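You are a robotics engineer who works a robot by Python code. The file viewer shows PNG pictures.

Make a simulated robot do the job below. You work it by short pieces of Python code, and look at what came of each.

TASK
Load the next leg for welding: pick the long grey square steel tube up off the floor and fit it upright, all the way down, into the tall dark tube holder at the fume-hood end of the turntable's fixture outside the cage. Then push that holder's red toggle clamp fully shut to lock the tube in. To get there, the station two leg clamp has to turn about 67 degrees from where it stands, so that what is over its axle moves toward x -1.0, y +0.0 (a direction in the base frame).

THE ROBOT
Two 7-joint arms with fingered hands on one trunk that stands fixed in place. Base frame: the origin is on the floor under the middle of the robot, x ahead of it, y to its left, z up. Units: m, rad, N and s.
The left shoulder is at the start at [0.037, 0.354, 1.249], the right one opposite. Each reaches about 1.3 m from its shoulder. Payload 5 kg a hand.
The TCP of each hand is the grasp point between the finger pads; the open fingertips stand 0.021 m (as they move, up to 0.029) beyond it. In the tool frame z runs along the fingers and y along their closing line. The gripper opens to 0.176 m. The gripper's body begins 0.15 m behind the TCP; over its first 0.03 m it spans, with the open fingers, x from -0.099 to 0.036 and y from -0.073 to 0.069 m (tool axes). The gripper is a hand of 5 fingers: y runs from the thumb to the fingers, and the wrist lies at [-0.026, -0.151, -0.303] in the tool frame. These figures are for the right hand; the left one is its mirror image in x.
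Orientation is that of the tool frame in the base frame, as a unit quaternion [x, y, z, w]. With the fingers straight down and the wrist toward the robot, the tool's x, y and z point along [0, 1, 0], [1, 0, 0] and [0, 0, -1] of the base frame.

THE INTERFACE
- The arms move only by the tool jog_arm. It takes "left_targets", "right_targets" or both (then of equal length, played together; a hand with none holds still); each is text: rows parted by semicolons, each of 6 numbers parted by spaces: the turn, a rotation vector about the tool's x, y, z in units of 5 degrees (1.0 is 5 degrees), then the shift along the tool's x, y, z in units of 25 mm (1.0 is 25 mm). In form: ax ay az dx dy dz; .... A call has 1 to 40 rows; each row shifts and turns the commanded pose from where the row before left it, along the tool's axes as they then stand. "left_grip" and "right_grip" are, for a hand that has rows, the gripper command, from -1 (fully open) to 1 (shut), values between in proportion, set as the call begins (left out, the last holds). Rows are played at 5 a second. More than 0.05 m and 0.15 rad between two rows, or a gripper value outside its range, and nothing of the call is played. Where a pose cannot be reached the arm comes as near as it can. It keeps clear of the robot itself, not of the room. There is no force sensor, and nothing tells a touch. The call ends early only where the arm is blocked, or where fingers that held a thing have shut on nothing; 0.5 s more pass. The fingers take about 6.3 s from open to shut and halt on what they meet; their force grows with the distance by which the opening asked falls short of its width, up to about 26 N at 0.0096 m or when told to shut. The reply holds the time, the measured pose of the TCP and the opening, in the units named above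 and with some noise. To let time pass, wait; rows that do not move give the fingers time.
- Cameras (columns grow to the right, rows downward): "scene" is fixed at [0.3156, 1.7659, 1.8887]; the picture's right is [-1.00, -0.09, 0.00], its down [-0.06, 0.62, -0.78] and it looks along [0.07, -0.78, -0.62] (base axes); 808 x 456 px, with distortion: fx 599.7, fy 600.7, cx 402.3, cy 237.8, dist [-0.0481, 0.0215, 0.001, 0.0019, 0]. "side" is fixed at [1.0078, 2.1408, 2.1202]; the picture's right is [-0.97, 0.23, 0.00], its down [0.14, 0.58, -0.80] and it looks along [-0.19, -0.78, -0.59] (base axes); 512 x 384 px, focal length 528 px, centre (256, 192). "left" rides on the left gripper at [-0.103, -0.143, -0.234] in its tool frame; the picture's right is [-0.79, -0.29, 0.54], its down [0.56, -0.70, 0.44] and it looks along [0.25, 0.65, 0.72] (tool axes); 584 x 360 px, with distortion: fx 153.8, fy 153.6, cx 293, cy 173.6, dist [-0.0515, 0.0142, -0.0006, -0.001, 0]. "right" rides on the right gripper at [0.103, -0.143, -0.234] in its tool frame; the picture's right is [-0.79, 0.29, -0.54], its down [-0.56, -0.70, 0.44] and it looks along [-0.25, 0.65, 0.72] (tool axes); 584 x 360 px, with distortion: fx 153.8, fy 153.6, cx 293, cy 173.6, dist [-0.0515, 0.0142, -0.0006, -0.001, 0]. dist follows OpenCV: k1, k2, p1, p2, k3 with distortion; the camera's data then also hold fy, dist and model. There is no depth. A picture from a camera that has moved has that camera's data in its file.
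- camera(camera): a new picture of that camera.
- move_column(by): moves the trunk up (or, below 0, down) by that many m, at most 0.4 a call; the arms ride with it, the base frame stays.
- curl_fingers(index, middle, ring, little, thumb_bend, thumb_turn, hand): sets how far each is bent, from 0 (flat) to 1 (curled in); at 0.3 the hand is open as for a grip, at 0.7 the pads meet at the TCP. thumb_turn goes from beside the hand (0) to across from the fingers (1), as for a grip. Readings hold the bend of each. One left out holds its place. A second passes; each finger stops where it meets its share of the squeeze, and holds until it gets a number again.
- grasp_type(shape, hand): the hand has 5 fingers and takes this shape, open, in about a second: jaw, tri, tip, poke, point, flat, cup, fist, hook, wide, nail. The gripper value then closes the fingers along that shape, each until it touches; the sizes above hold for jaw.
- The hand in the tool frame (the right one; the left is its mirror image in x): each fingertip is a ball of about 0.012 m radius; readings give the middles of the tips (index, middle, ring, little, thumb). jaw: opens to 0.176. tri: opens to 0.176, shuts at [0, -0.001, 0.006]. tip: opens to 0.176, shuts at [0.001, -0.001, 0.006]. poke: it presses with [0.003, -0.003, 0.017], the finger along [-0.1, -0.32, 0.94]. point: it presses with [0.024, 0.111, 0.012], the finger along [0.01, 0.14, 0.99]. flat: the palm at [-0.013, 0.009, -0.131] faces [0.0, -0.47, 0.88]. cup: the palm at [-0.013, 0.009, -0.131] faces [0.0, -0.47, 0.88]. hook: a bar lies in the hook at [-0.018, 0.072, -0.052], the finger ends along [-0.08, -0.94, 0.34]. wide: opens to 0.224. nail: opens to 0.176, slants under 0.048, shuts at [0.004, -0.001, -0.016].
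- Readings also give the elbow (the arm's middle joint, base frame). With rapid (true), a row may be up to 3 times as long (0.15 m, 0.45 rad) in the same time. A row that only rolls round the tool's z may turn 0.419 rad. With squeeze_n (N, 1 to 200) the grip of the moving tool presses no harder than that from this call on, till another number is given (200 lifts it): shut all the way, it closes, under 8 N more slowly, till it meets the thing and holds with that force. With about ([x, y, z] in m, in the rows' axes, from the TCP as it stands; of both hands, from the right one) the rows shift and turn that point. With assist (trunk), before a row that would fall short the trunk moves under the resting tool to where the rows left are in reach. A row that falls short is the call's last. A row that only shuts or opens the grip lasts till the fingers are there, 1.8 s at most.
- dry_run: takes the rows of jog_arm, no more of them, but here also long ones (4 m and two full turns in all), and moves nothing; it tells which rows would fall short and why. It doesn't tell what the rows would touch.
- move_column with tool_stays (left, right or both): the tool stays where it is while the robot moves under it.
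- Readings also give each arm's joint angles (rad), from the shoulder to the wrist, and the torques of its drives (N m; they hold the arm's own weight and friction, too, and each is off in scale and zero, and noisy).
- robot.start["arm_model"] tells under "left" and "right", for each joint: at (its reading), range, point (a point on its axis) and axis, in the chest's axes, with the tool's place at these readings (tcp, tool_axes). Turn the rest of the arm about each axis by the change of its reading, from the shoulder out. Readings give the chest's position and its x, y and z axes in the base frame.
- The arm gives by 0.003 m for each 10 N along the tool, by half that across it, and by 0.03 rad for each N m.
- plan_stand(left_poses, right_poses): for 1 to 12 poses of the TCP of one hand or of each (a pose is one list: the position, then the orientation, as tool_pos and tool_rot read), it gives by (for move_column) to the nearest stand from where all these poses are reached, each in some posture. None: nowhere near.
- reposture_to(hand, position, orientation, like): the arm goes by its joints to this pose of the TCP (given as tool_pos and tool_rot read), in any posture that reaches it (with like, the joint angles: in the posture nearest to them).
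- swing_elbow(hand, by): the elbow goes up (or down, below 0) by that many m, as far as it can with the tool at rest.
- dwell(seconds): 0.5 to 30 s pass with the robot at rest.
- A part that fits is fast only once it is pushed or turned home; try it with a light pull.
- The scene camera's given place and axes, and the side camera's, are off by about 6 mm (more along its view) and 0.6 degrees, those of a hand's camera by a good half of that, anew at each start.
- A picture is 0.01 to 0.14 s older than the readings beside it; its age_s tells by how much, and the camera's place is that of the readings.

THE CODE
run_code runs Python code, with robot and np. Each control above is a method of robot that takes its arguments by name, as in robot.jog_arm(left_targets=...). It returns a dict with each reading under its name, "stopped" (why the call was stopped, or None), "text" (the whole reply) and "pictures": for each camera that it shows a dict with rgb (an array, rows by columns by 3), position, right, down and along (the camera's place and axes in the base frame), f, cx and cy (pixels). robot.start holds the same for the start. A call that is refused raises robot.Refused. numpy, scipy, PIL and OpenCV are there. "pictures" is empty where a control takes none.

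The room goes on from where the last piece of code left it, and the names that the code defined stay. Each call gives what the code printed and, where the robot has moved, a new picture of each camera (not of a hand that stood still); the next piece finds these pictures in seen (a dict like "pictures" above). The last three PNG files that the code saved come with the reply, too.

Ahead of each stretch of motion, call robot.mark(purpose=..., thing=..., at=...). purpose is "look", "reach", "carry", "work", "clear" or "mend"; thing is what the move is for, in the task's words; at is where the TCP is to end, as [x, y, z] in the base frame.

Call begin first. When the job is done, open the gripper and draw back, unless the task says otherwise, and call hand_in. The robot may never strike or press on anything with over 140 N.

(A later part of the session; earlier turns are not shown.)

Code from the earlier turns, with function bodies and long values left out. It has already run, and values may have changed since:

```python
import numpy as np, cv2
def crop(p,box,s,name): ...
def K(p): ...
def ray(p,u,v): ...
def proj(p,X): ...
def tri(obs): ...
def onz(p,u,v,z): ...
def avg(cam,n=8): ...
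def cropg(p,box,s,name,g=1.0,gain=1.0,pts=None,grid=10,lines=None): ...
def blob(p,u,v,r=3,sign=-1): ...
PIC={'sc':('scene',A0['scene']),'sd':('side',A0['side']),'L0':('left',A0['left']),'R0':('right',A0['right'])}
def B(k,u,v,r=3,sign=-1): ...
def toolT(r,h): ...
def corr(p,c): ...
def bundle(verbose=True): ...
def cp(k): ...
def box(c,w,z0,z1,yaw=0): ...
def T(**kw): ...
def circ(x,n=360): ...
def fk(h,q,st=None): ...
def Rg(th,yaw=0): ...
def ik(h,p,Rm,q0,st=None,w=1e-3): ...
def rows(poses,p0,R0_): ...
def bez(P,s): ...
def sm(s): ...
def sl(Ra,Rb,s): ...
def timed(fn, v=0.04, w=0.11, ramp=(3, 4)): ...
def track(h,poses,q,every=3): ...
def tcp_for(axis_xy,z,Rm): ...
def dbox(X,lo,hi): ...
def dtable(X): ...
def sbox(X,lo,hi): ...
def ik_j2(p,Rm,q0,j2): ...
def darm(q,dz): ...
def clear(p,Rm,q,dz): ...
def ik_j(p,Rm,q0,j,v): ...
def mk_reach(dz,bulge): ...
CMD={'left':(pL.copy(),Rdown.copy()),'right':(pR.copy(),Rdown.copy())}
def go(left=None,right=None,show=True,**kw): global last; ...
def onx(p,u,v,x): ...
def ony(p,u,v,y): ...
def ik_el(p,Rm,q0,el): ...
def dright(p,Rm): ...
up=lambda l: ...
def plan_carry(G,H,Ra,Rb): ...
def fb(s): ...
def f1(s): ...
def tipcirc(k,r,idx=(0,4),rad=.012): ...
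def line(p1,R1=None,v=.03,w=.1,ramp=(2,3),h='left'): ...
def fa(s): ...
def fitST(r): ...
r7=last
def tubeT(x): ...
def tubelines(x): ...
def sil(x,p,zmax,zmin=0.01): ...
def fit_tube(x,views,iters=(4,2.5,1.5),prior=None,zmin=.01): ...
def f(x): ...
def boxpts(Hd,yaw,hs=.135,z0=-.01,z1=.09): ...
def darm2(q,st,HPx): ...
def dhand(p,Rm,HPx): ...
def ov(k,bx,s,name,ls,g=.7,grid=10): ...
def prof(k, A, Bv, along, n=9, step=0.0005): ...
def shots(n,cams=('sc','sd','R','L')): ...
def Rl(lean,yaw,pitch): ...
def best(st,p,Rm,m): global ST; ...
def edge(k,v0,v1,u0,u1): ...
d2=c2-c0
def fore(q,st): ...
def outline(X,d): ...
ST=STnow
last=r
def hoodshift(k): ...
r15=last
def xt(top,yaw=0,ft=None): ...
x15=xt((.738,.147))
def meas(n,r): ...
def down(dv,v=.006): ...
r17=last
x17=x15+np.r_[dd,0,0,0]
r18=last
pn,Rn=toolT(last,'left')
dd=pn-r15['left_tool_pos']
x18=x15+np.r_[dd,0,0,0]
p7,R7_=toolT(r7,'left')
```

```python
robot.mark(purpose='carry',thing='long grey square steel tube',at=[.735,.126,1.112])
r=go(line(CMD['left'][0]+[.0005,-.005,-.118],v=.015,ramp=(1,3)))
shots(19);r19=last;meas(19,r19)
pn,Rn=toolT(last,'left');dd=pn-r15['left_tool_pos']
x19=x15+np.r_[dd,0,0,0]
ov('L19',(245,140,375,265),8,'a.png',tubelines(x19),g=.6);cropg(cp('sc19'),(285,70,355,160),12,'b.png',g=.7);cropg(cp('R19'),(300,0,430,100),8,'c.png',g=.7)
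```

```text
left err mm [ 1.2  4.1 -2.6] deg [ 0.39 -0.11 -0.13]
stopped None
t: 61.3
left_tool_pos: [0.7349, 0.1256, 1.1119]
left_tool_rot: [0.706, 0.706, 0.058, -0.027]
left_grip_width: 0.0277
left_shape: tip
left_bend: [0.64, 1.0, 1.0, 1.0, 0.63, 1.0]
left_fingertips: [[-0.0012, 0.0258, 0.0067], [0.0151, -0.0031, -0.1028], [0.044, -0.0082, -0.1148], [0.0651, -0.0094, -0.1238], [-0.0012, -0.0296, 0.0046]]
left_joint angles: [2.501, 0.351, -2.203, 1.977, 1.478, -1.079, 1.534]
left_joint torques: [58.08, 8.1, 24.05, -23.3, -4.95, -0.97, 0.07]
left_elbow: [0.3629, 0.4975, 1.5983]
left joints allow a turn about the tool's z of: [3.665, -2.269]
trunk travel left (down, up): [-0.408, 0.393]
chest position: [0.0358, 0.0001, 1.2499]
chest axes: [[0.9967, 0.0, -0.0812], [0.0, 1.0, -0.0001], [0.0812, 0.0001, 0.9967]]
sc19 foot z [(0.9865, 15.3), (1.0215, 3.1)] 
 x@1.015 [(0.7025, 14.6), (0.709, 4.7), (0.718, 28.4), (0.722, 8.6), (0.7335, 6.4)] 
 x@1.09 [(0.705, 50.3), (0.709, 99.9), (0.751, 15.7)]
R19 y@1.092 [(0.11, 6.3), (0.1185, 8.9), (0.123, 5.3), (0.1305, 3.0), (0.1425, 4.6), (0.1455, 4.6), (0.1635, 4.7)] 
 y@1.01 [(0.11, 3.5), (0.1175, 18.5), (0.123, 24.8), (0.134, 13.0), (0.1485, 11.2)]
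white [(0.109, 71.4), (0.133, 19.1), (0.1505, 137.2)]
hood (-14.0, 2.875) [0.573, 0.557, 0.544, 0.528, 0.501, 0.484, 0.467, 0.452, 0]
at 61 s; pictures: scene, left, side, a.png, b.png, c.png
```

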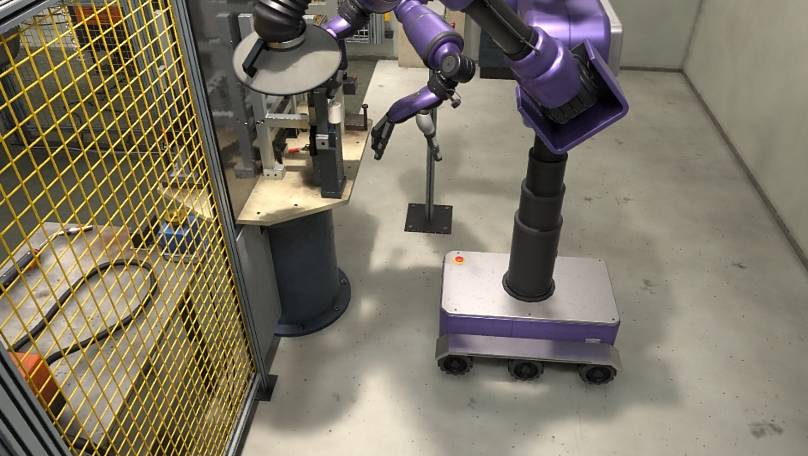

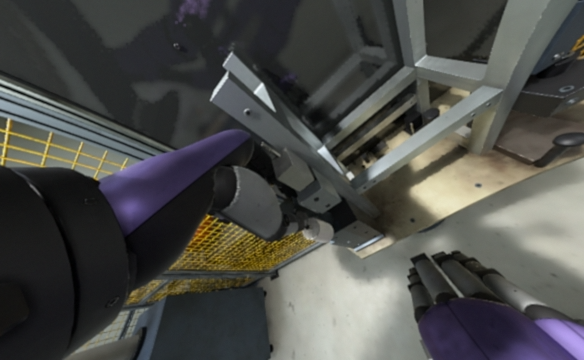

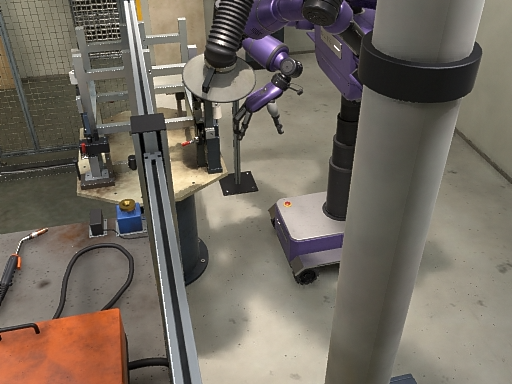

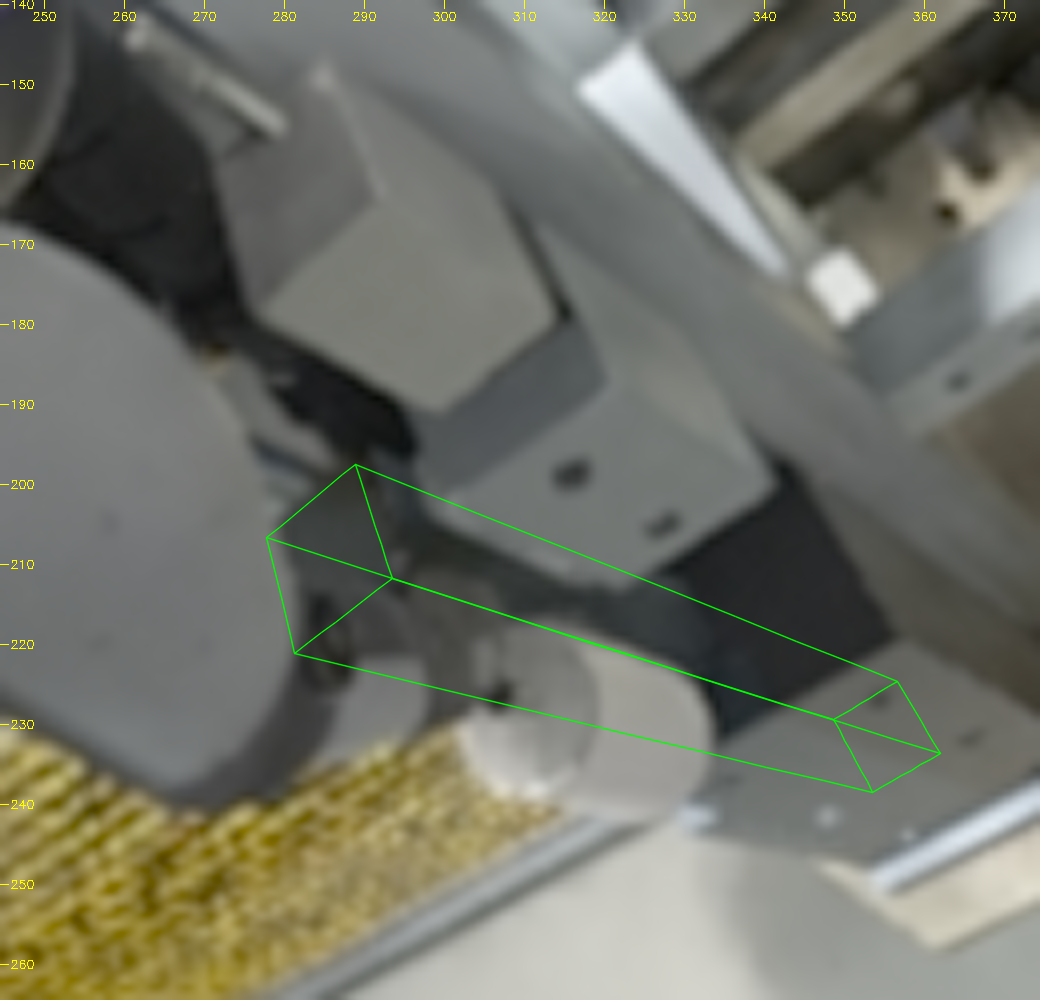

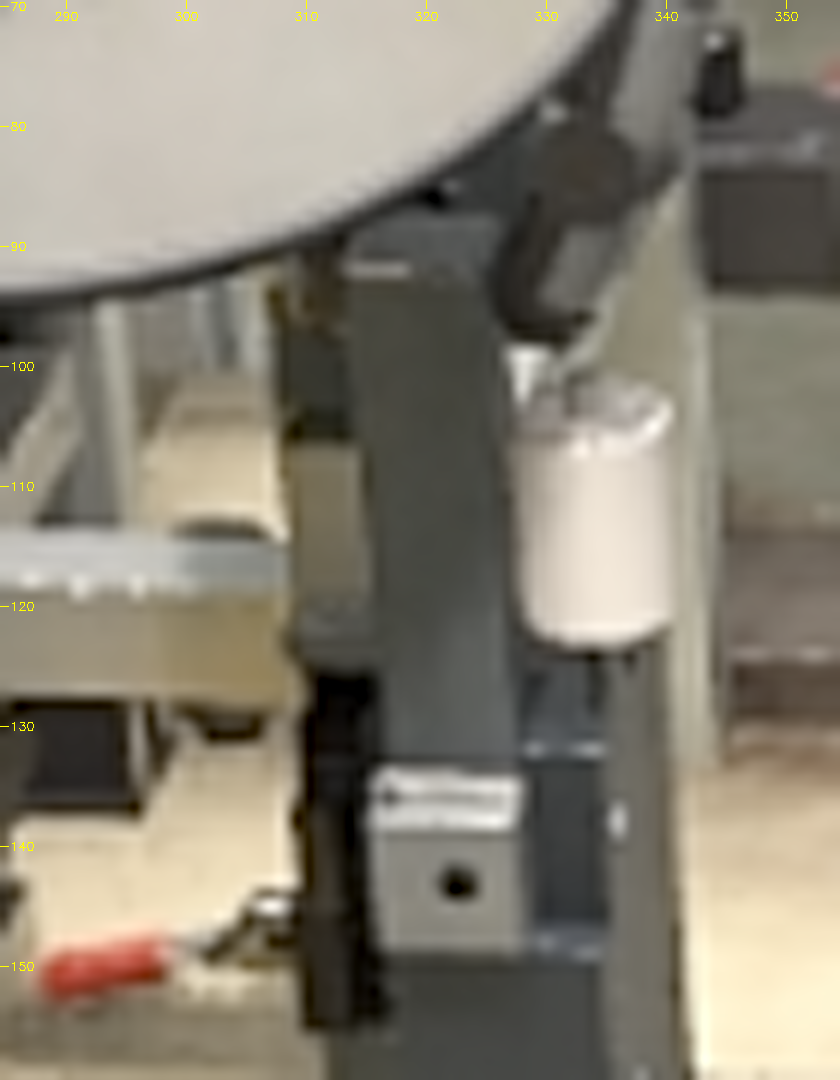

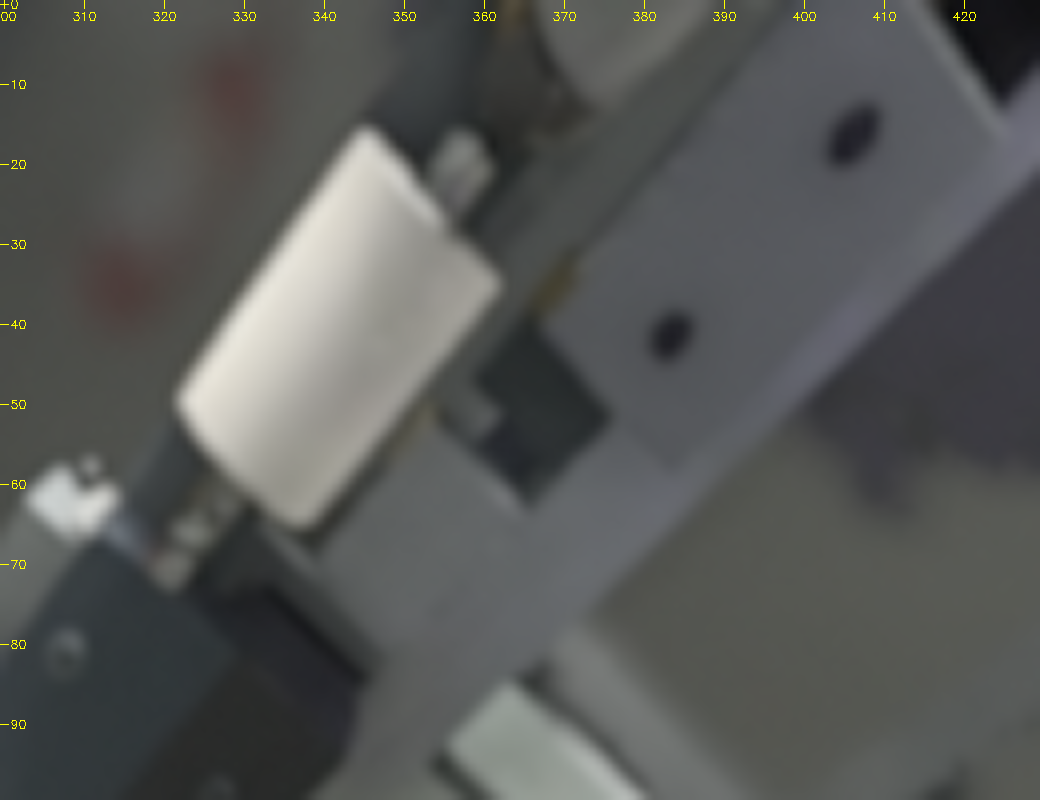

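```python
robot.mark(purpose='work',thing='long grey square steel tube',at=[.735,.126,1.112])
def topz(k): return prof(k,[.735,.150,1.07],[.735,.150,1.15],[.008,0,0])
print(topz('sc19'))
ref=PIC['sc19'][1]['rgbf'][86:104,314:325]
for sq in [6,4.5,3,1.5]:
    r=go([CMD['left']]*2,left_grip=1.0,squeeze_n=sq,show=False)
    PIC['sc20']=('scene',avg('scene'));df=np.abs(PIC['sc20'][1]['rgbf'][86:104,314:325]-ref).mean()
    print(sq,r['left_tool_pos'],r['left_grip_width'],r['left_fingertips'][0],r['left_fingertips'][4],r['left_joint torques'],round(df,1),topz('sc20'))
    if r['stopped'] or r['left_joint torques'][0]<55.3: break
shots(20);r20=last
cropg(cp('L20'),(245,140,375,265),8,'a.png',g=.6);cropg(cp('sc20'),(285,70,355,160),12,'b.png',g=.7);cropg(cp('R20'),(300,0,430,100),8,'c.png',g=.7)
```

```text
[(1.1203, 42.8), (1.1243, 37.1), (1.1279, 9.2), (1.1364, 18.8), (1.144, 57.8)]
left err mm [-0.2  3.7 -3.4] deg [ 0.32 -0.02 -0.21]
stopped None
6 [0.7335, 0.1252, 1.1111] 0.0268 [-0.0004, 0.0262, 0.0076] [-0.0012, -0.0296, 0.0046] [57.18, 8.73, 22.5, -23.57, -5.17, -1.22, 0.01] 2.7 [(1.1178, 11.3), (1.1364, 27.7), (1.1435, 56.8)]
left err mm [0.1 3.3 0.4] deg [0.23 0.05 0.03]
stopped None
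4.5 [0.7338, 0.1248, 1.1149] 0.0257 [-0.0004, 0.0205, 0.0065] [-0.0002, -0.023, 0.0038] [52.49, 7.18, 20.0, -21.02, -4.65, -0.68, 0.0] 18.4 [(1.1042, 29.6), (1.1092, 8.3), (1.144, 55.0)]
at 63 s; pictures: scene, left, side, a.png, b.png, c.png
```

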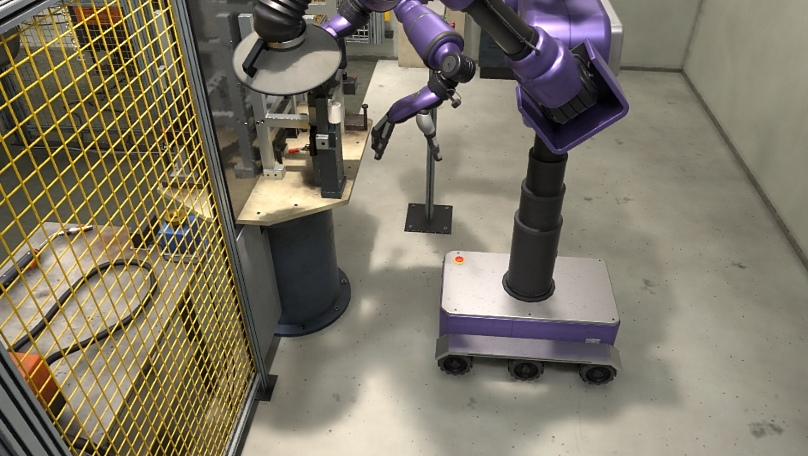

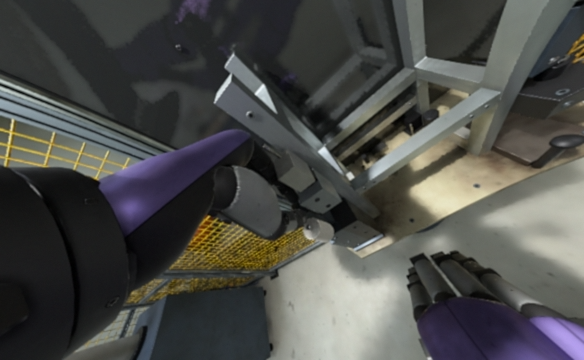

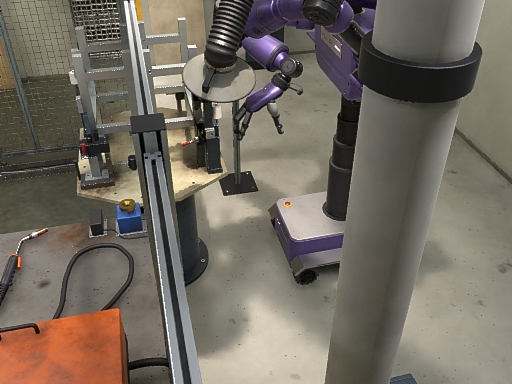

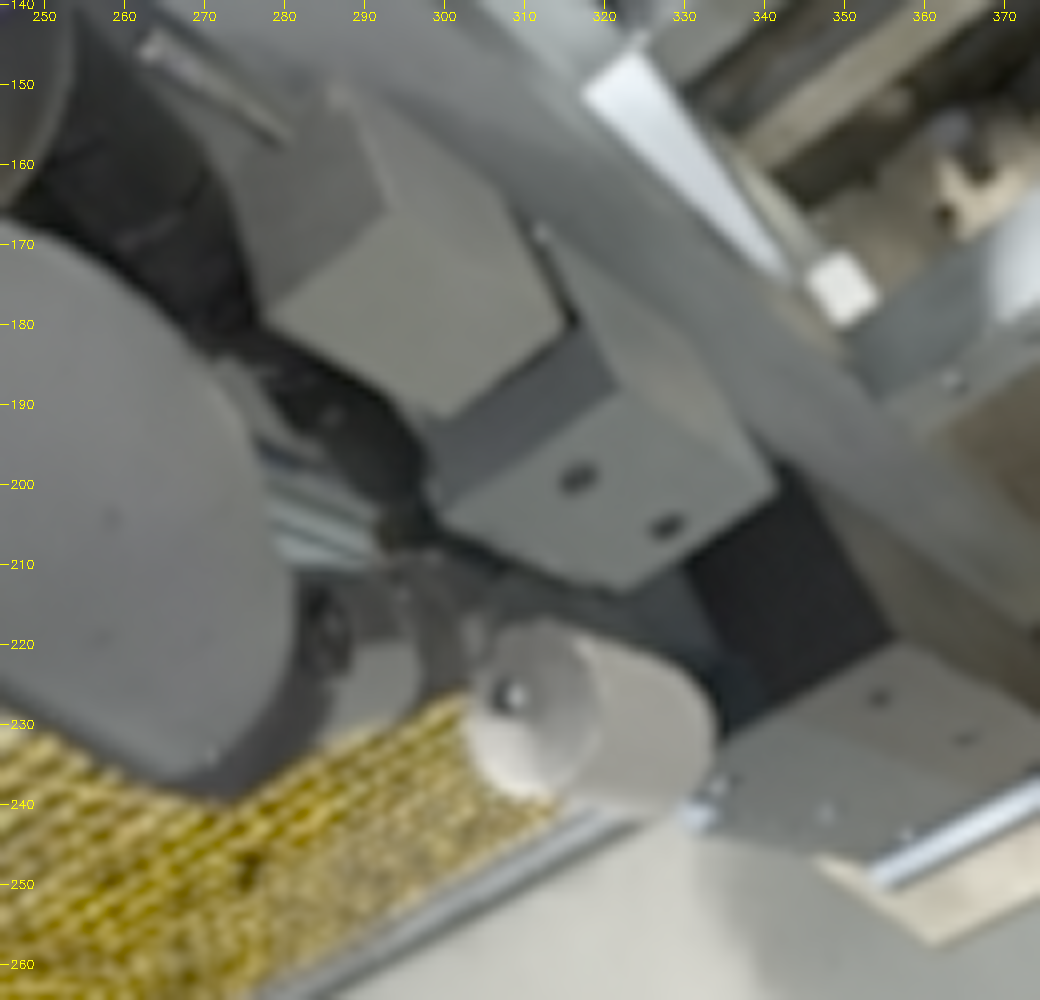

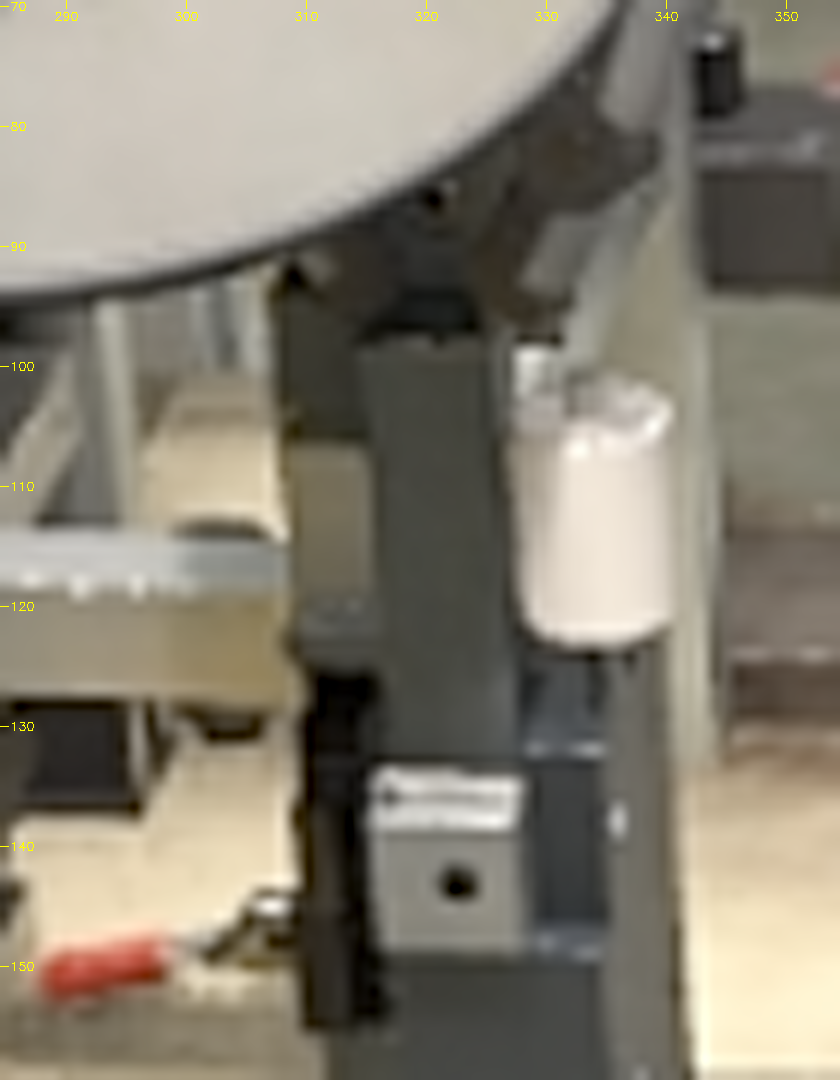

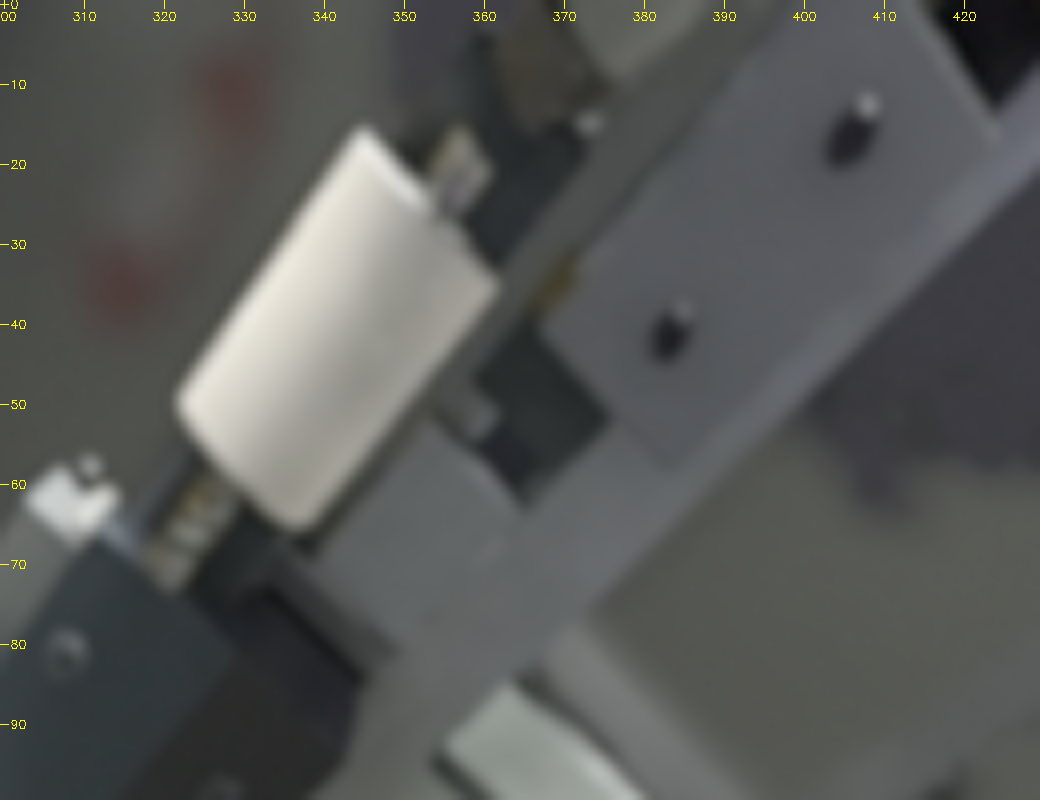

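```python
k='R20';print(prof(k,[.719,.10,1.083],[.719,.165,1.083],[0,0,.002]))
robot.mark(purpose='work',thing='long grey square steel tube',at=[.735,.126,1.118])
a,Ra=CMD['left']
r=go([(a+[0,0,z],Ra) for z in [.004,.008,.009,.009]],left_grip=1.0,squeeze_n=12,show=False);print(r['left_tool_pos'],r['left_grip_width'],r['left_fingertips'][0],r['left_fingertips'][4],r['left_joint torques'])
print(r['text'][:300])
shots(21);print(topz('sc21'))
cropg(cp('sc21'),(285,70,355,160),12,'b.png',g=.7);cropg(cp('R21'),(300,0,430,100),8,'c.png',g=.7)
```

```text
[(0.11, 20.8), (0.1235, 53.6), (0.1275, 8.5), (0.13, 13.3), (0.135, 47.7), (0.1415, 7.3)]
left err mm [ 0.1  2.1 -2.3] deg [ 0.31  0.29 -0.03]
stopped stopped in row 4 (left hand): the held thing left the tool; the commanded pose is now the measured one
[0.7338, 0.1236, 1.1212] 0.0165 [-0.0014, 0.0127, 0.0058] [-0.0006, -0.0183, 0.0031] [53.7, 7.11, 21.19, -22.42, -4.87, -0.71, 0.04]
t: 64.4
left_tool_pos: [0.7338, 0.1236, 1.1212]
left_tool_rot: [0.705, 0.706, 0.055, -0.029]
left_grip_width: 0.0165
left_shape: tip
left_bend: [0.7, 0.99, 1.0, 1.0, 0.66, 1.0]
left_fingertips: [[-0.0014, 0.0127, 0.0058], [0.0151, -0.0062, -0.0968], [0.0433, -0.0086, -0.1104], [0.0641, -0.0108, -0.1
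[(1.0977, 12.7), (1.1017, 33.9), (1.144, 54.5)]
at 65 s; pictures: scene, left, side, b.png, c.png
```

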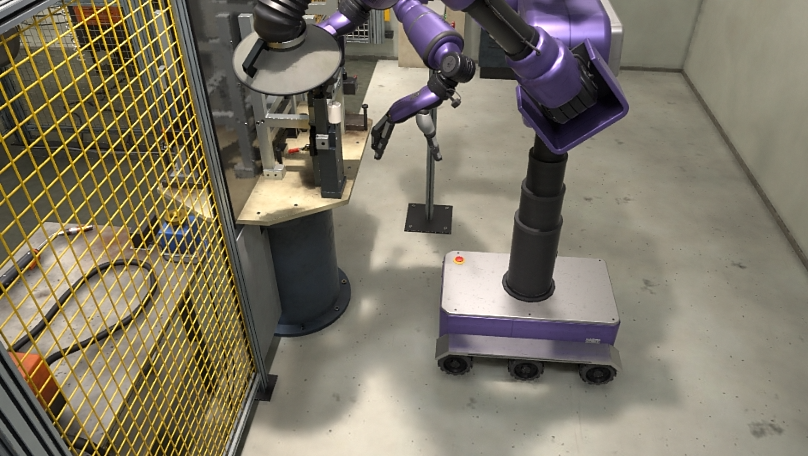

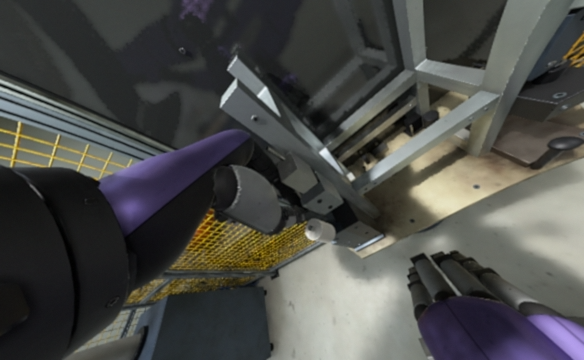

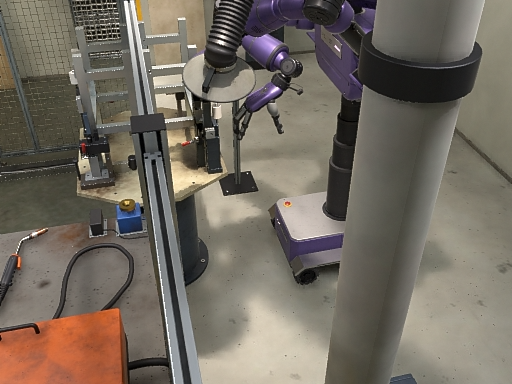

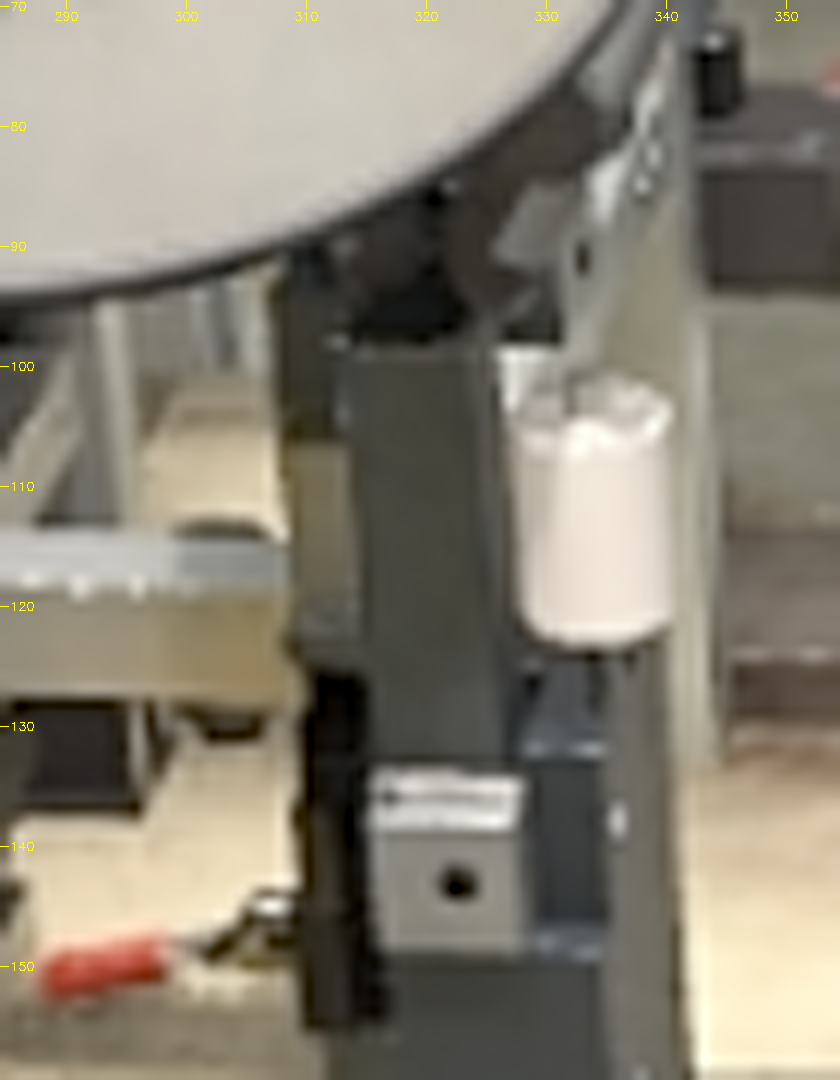

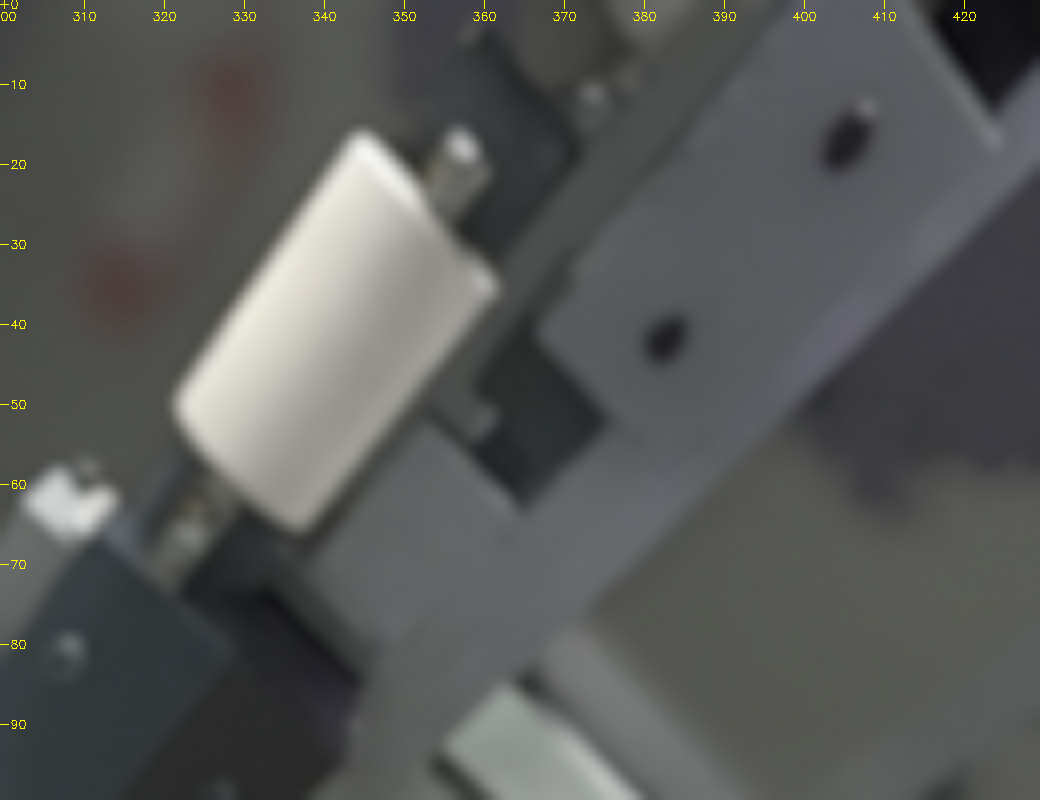

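```python
print('top corner',onx(cp('R21'),372.5,18,.722))
CMD['left']=toolT(last,'left');a,Ra=CMD['left']
r=go([(a+d,Ra) for d in np.array([[.002,-.001,0],[.004,-.001,-.001],[.004,-.001,-.004],[.004,-.001,-.008],[.004,-.001,-.011],[.004,-.001,-.012]])],left_grip=1.0,show=False)
print(r['left_tool_pos'],r['left_grip_width'],r['left_fingertips'][0],r['left_fingertips'][4],r['left_joint torques'],r['left_joint angles'])
shots(22);print(topz('sc22'),hoodshift('sc22'));r22=last
cropg(cp('sc22'),(285,70,355,160),12,'b.png',g=.7);cropg(cp('R22'),(300,0,430,100),8,'c.png',g=.7)
```

```text
top corner [0.722  0.1113 1.0997]
left err mm [ 1.3  0.9 11.5] deg [-0.24 -1.22  0.09]
stopped None
[0.7391, 0.1235, 1.1207] 0.0 [-0.0022, 0.0064, 0.0063] [0.0002, -0.0154, 0.005] [38.42, 1.66, 13.73, -13.95, -1.55, 1.21, 0.03] [2.498, 0.354, -2.192, 1.963, 1.473, -1.086, 1.527]
[(1.0977, 11.6), (1.1017, 35.0), (1.145, 49.8)] (-14.0, 2.875)
at 66 s; pictures: scene, left, side, b.png, c.png
```

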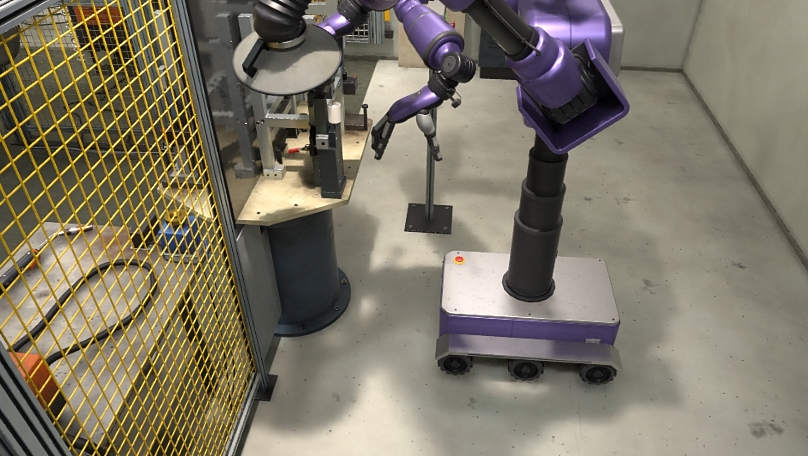

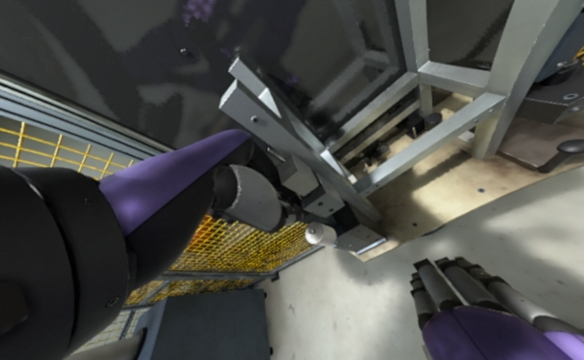

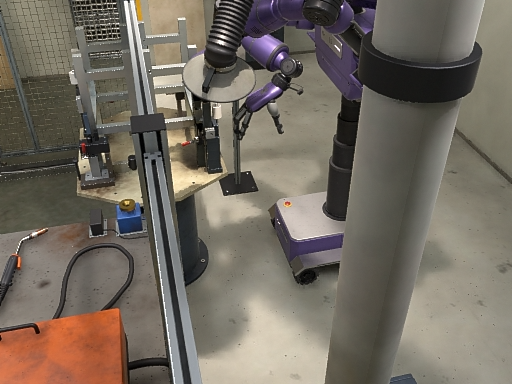

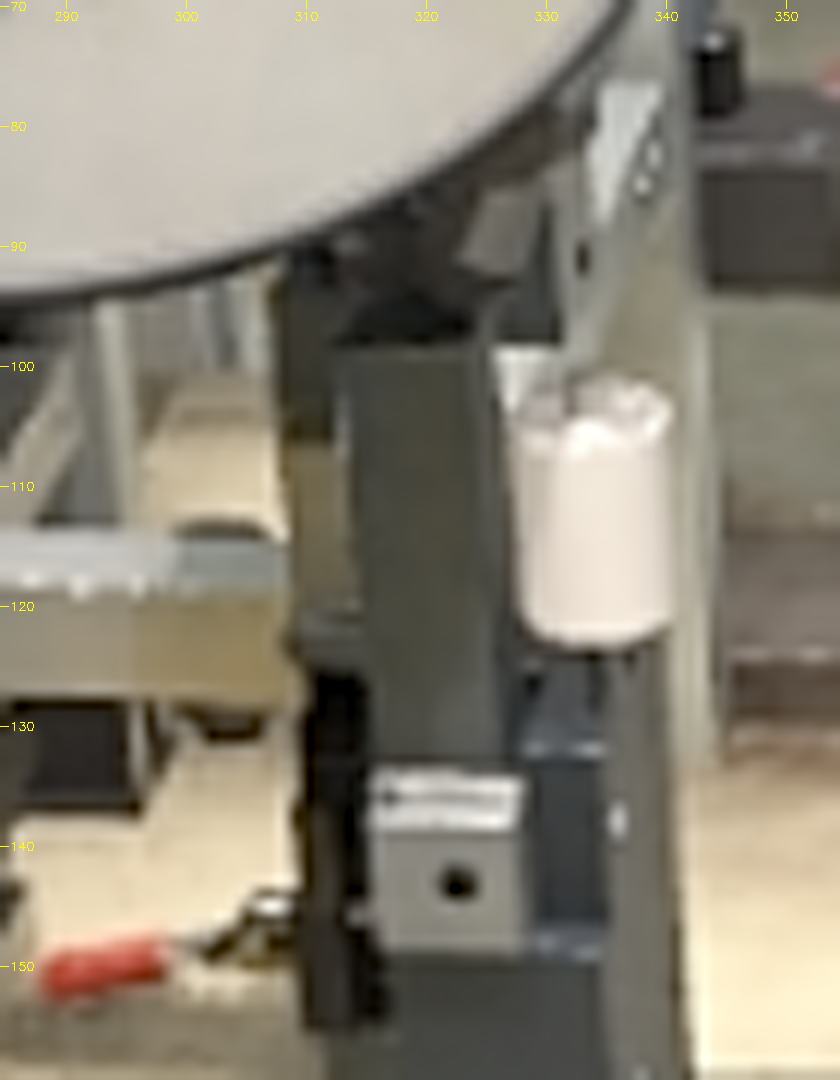

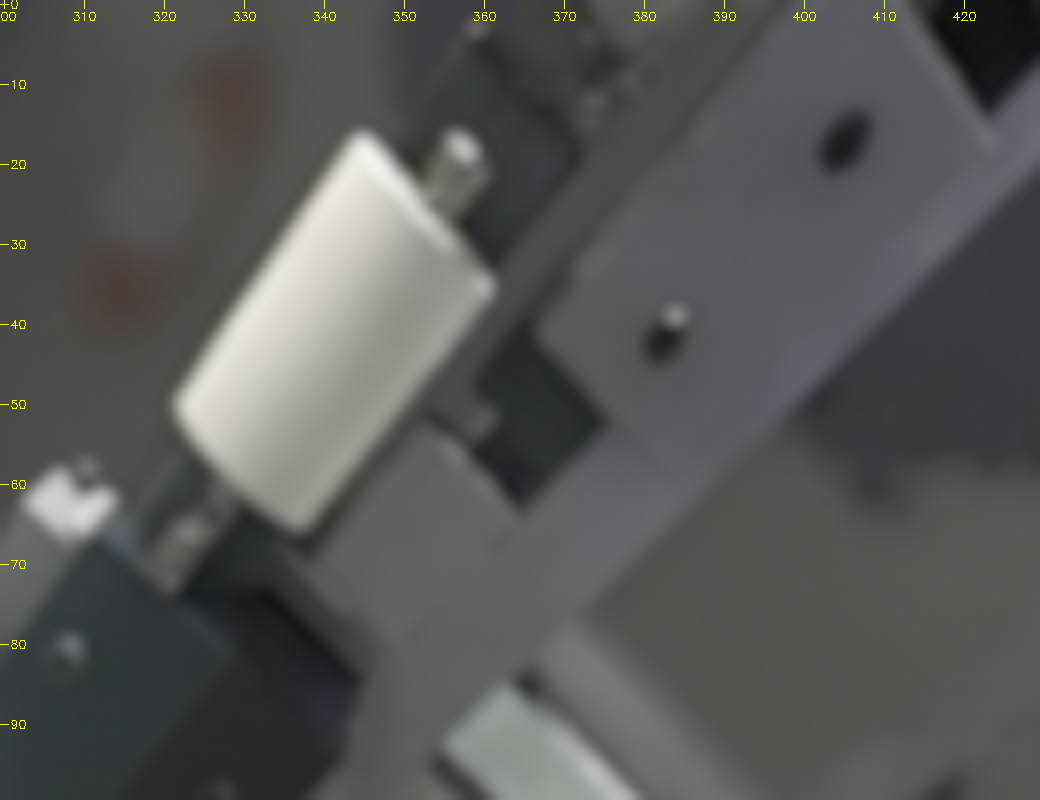

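```python
def redpts(k,bx):
    a=PIC[k][1]['rgbf'][bx[1]:bx[3],bx[0]:bx[2]];m=np.clip(a[...,0]-(a[...,1]+a[...,2])/2-30,0,None);m=np.minimum(m,.6*m.max())
    yy,xx=np.mgrid[bx[1]:bx[3],bx[0]:bx[2]];c=np.array([(m*xx).sum(),(m*yy).sum()])/m.sum()
    d=np.stack([xx-c[0],yy-c[1]],-1);Cv=np.einsum('ij,ijk,ijl->kl',m,d,d)/m.sum();w,v=np.linalg.eigh(Cv)
    return c,v[:,1]*np.sqrt(3*(w[1]-.3*w[0]))
rp={k:redpts(k,b) for k,b in {'sc1':(284,144,302,156),'sd1':(179,137,192,148),'L0':(414,68,432,80),'L6':(365,12,388,31),'L9':(340,210,351,224)}.items()}
print(rp)
HC,_=T(**{k:tuple(v[0]) for k,v in rp.items()});print('handle middle',HC,_)
for k in ['sc1','sd1','L6']: print(k,ony(cp(k),*(rp[k][0]+rp[k][1]),HC[1]),ony(cp(k),*(rp[k][0]-rp[k][1]),HC[1]))
for uv in [(306.7,144.7),(307.5,148.5),(309.5,147),(314.7,145.5),(300,148.3)]: print(uv,ony(cp('sc1'),*uv,HC[1]))
print(ony(cp('sd1'),196,137.5,HC[1]),ony(cp('sd1'),196.7,140.5,HC[1]))
print('mount top',T(sc1=(311.5,134.5),sd1=(199.5,129.5),L0=(441,61)))
ims=[]
p=dict(cp('sc1'));p['rgbf']=np.mean([PIC[k][1]['rgbf'] for k in ['sc1','sc2','sc4','sc5','sc7']],0);cropg(p,(283,128,323,160),24,'a.png',g=.6,grid=5)
p=dict(cp('sd1'));cropg(p,(178,122,210,150),28,'b.png',g=.6,grid=5)
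cropg(cp('L18'),(500,85,584,160),12,'c.png',g=.7,grid=10)
```

```text
{'sc1': (array([293.19973996, 148.81315868]), array([-5.62356297,  1.58183511])), 'sd1': (array([184.2113243 , 142.02408839]), array([-4.07684777, -1.48440175])), 'L0': (array([422.31173328,  74.14819465]), array([-4.60601632,  0.65393275])), 'L6': (array([375.17587251,  20.94804618]), array([-4.68996085,  3.47003737])), 'L9': (array([345.09556657, 216.45233949]), array([1.24068427, 2.85285208]))}
handle middle [0.8433 0.1276 0.9083] [array([-0.8,  0.5]), array([0.3, 0.4]), array([-0.3, -0.8]), array([ 0.3, -1.5]), array([0.6, 0.6])]
sc1 [0.8599 0.1276 0.9034] [0.8211 0.1276 0.9172]
sd1 [0.8616 0.1276 0.9208] [0.8273 0.1276 0.9007]
L6 [0.8649 0.1276 0.8974] [0.8274 0.1276 0.9125]
(306.7, 144.7) [0.7941 0.1276 0.9279]
(307.5, 148.5) [0.7929 0.1276 0.9141]
(309.5, 147) [0.7857 0.1276 0.92  ]
(314.7, 145.5) [0.7681 0.1276 0.9264]
(300, 148.3) [0.8176 0.1276 0.9135]
[0.7913 0.1276 0.9263] [0.7892 0.1276 0.9107]
mount top (array([0.7741, 0.1362, 0.9709]), [array([-0.5, -0.1]), array([ 0. , -0.4]), array([0.1, 0.8])])
at 66 s; pictures: a.png, b.png, c.png
```

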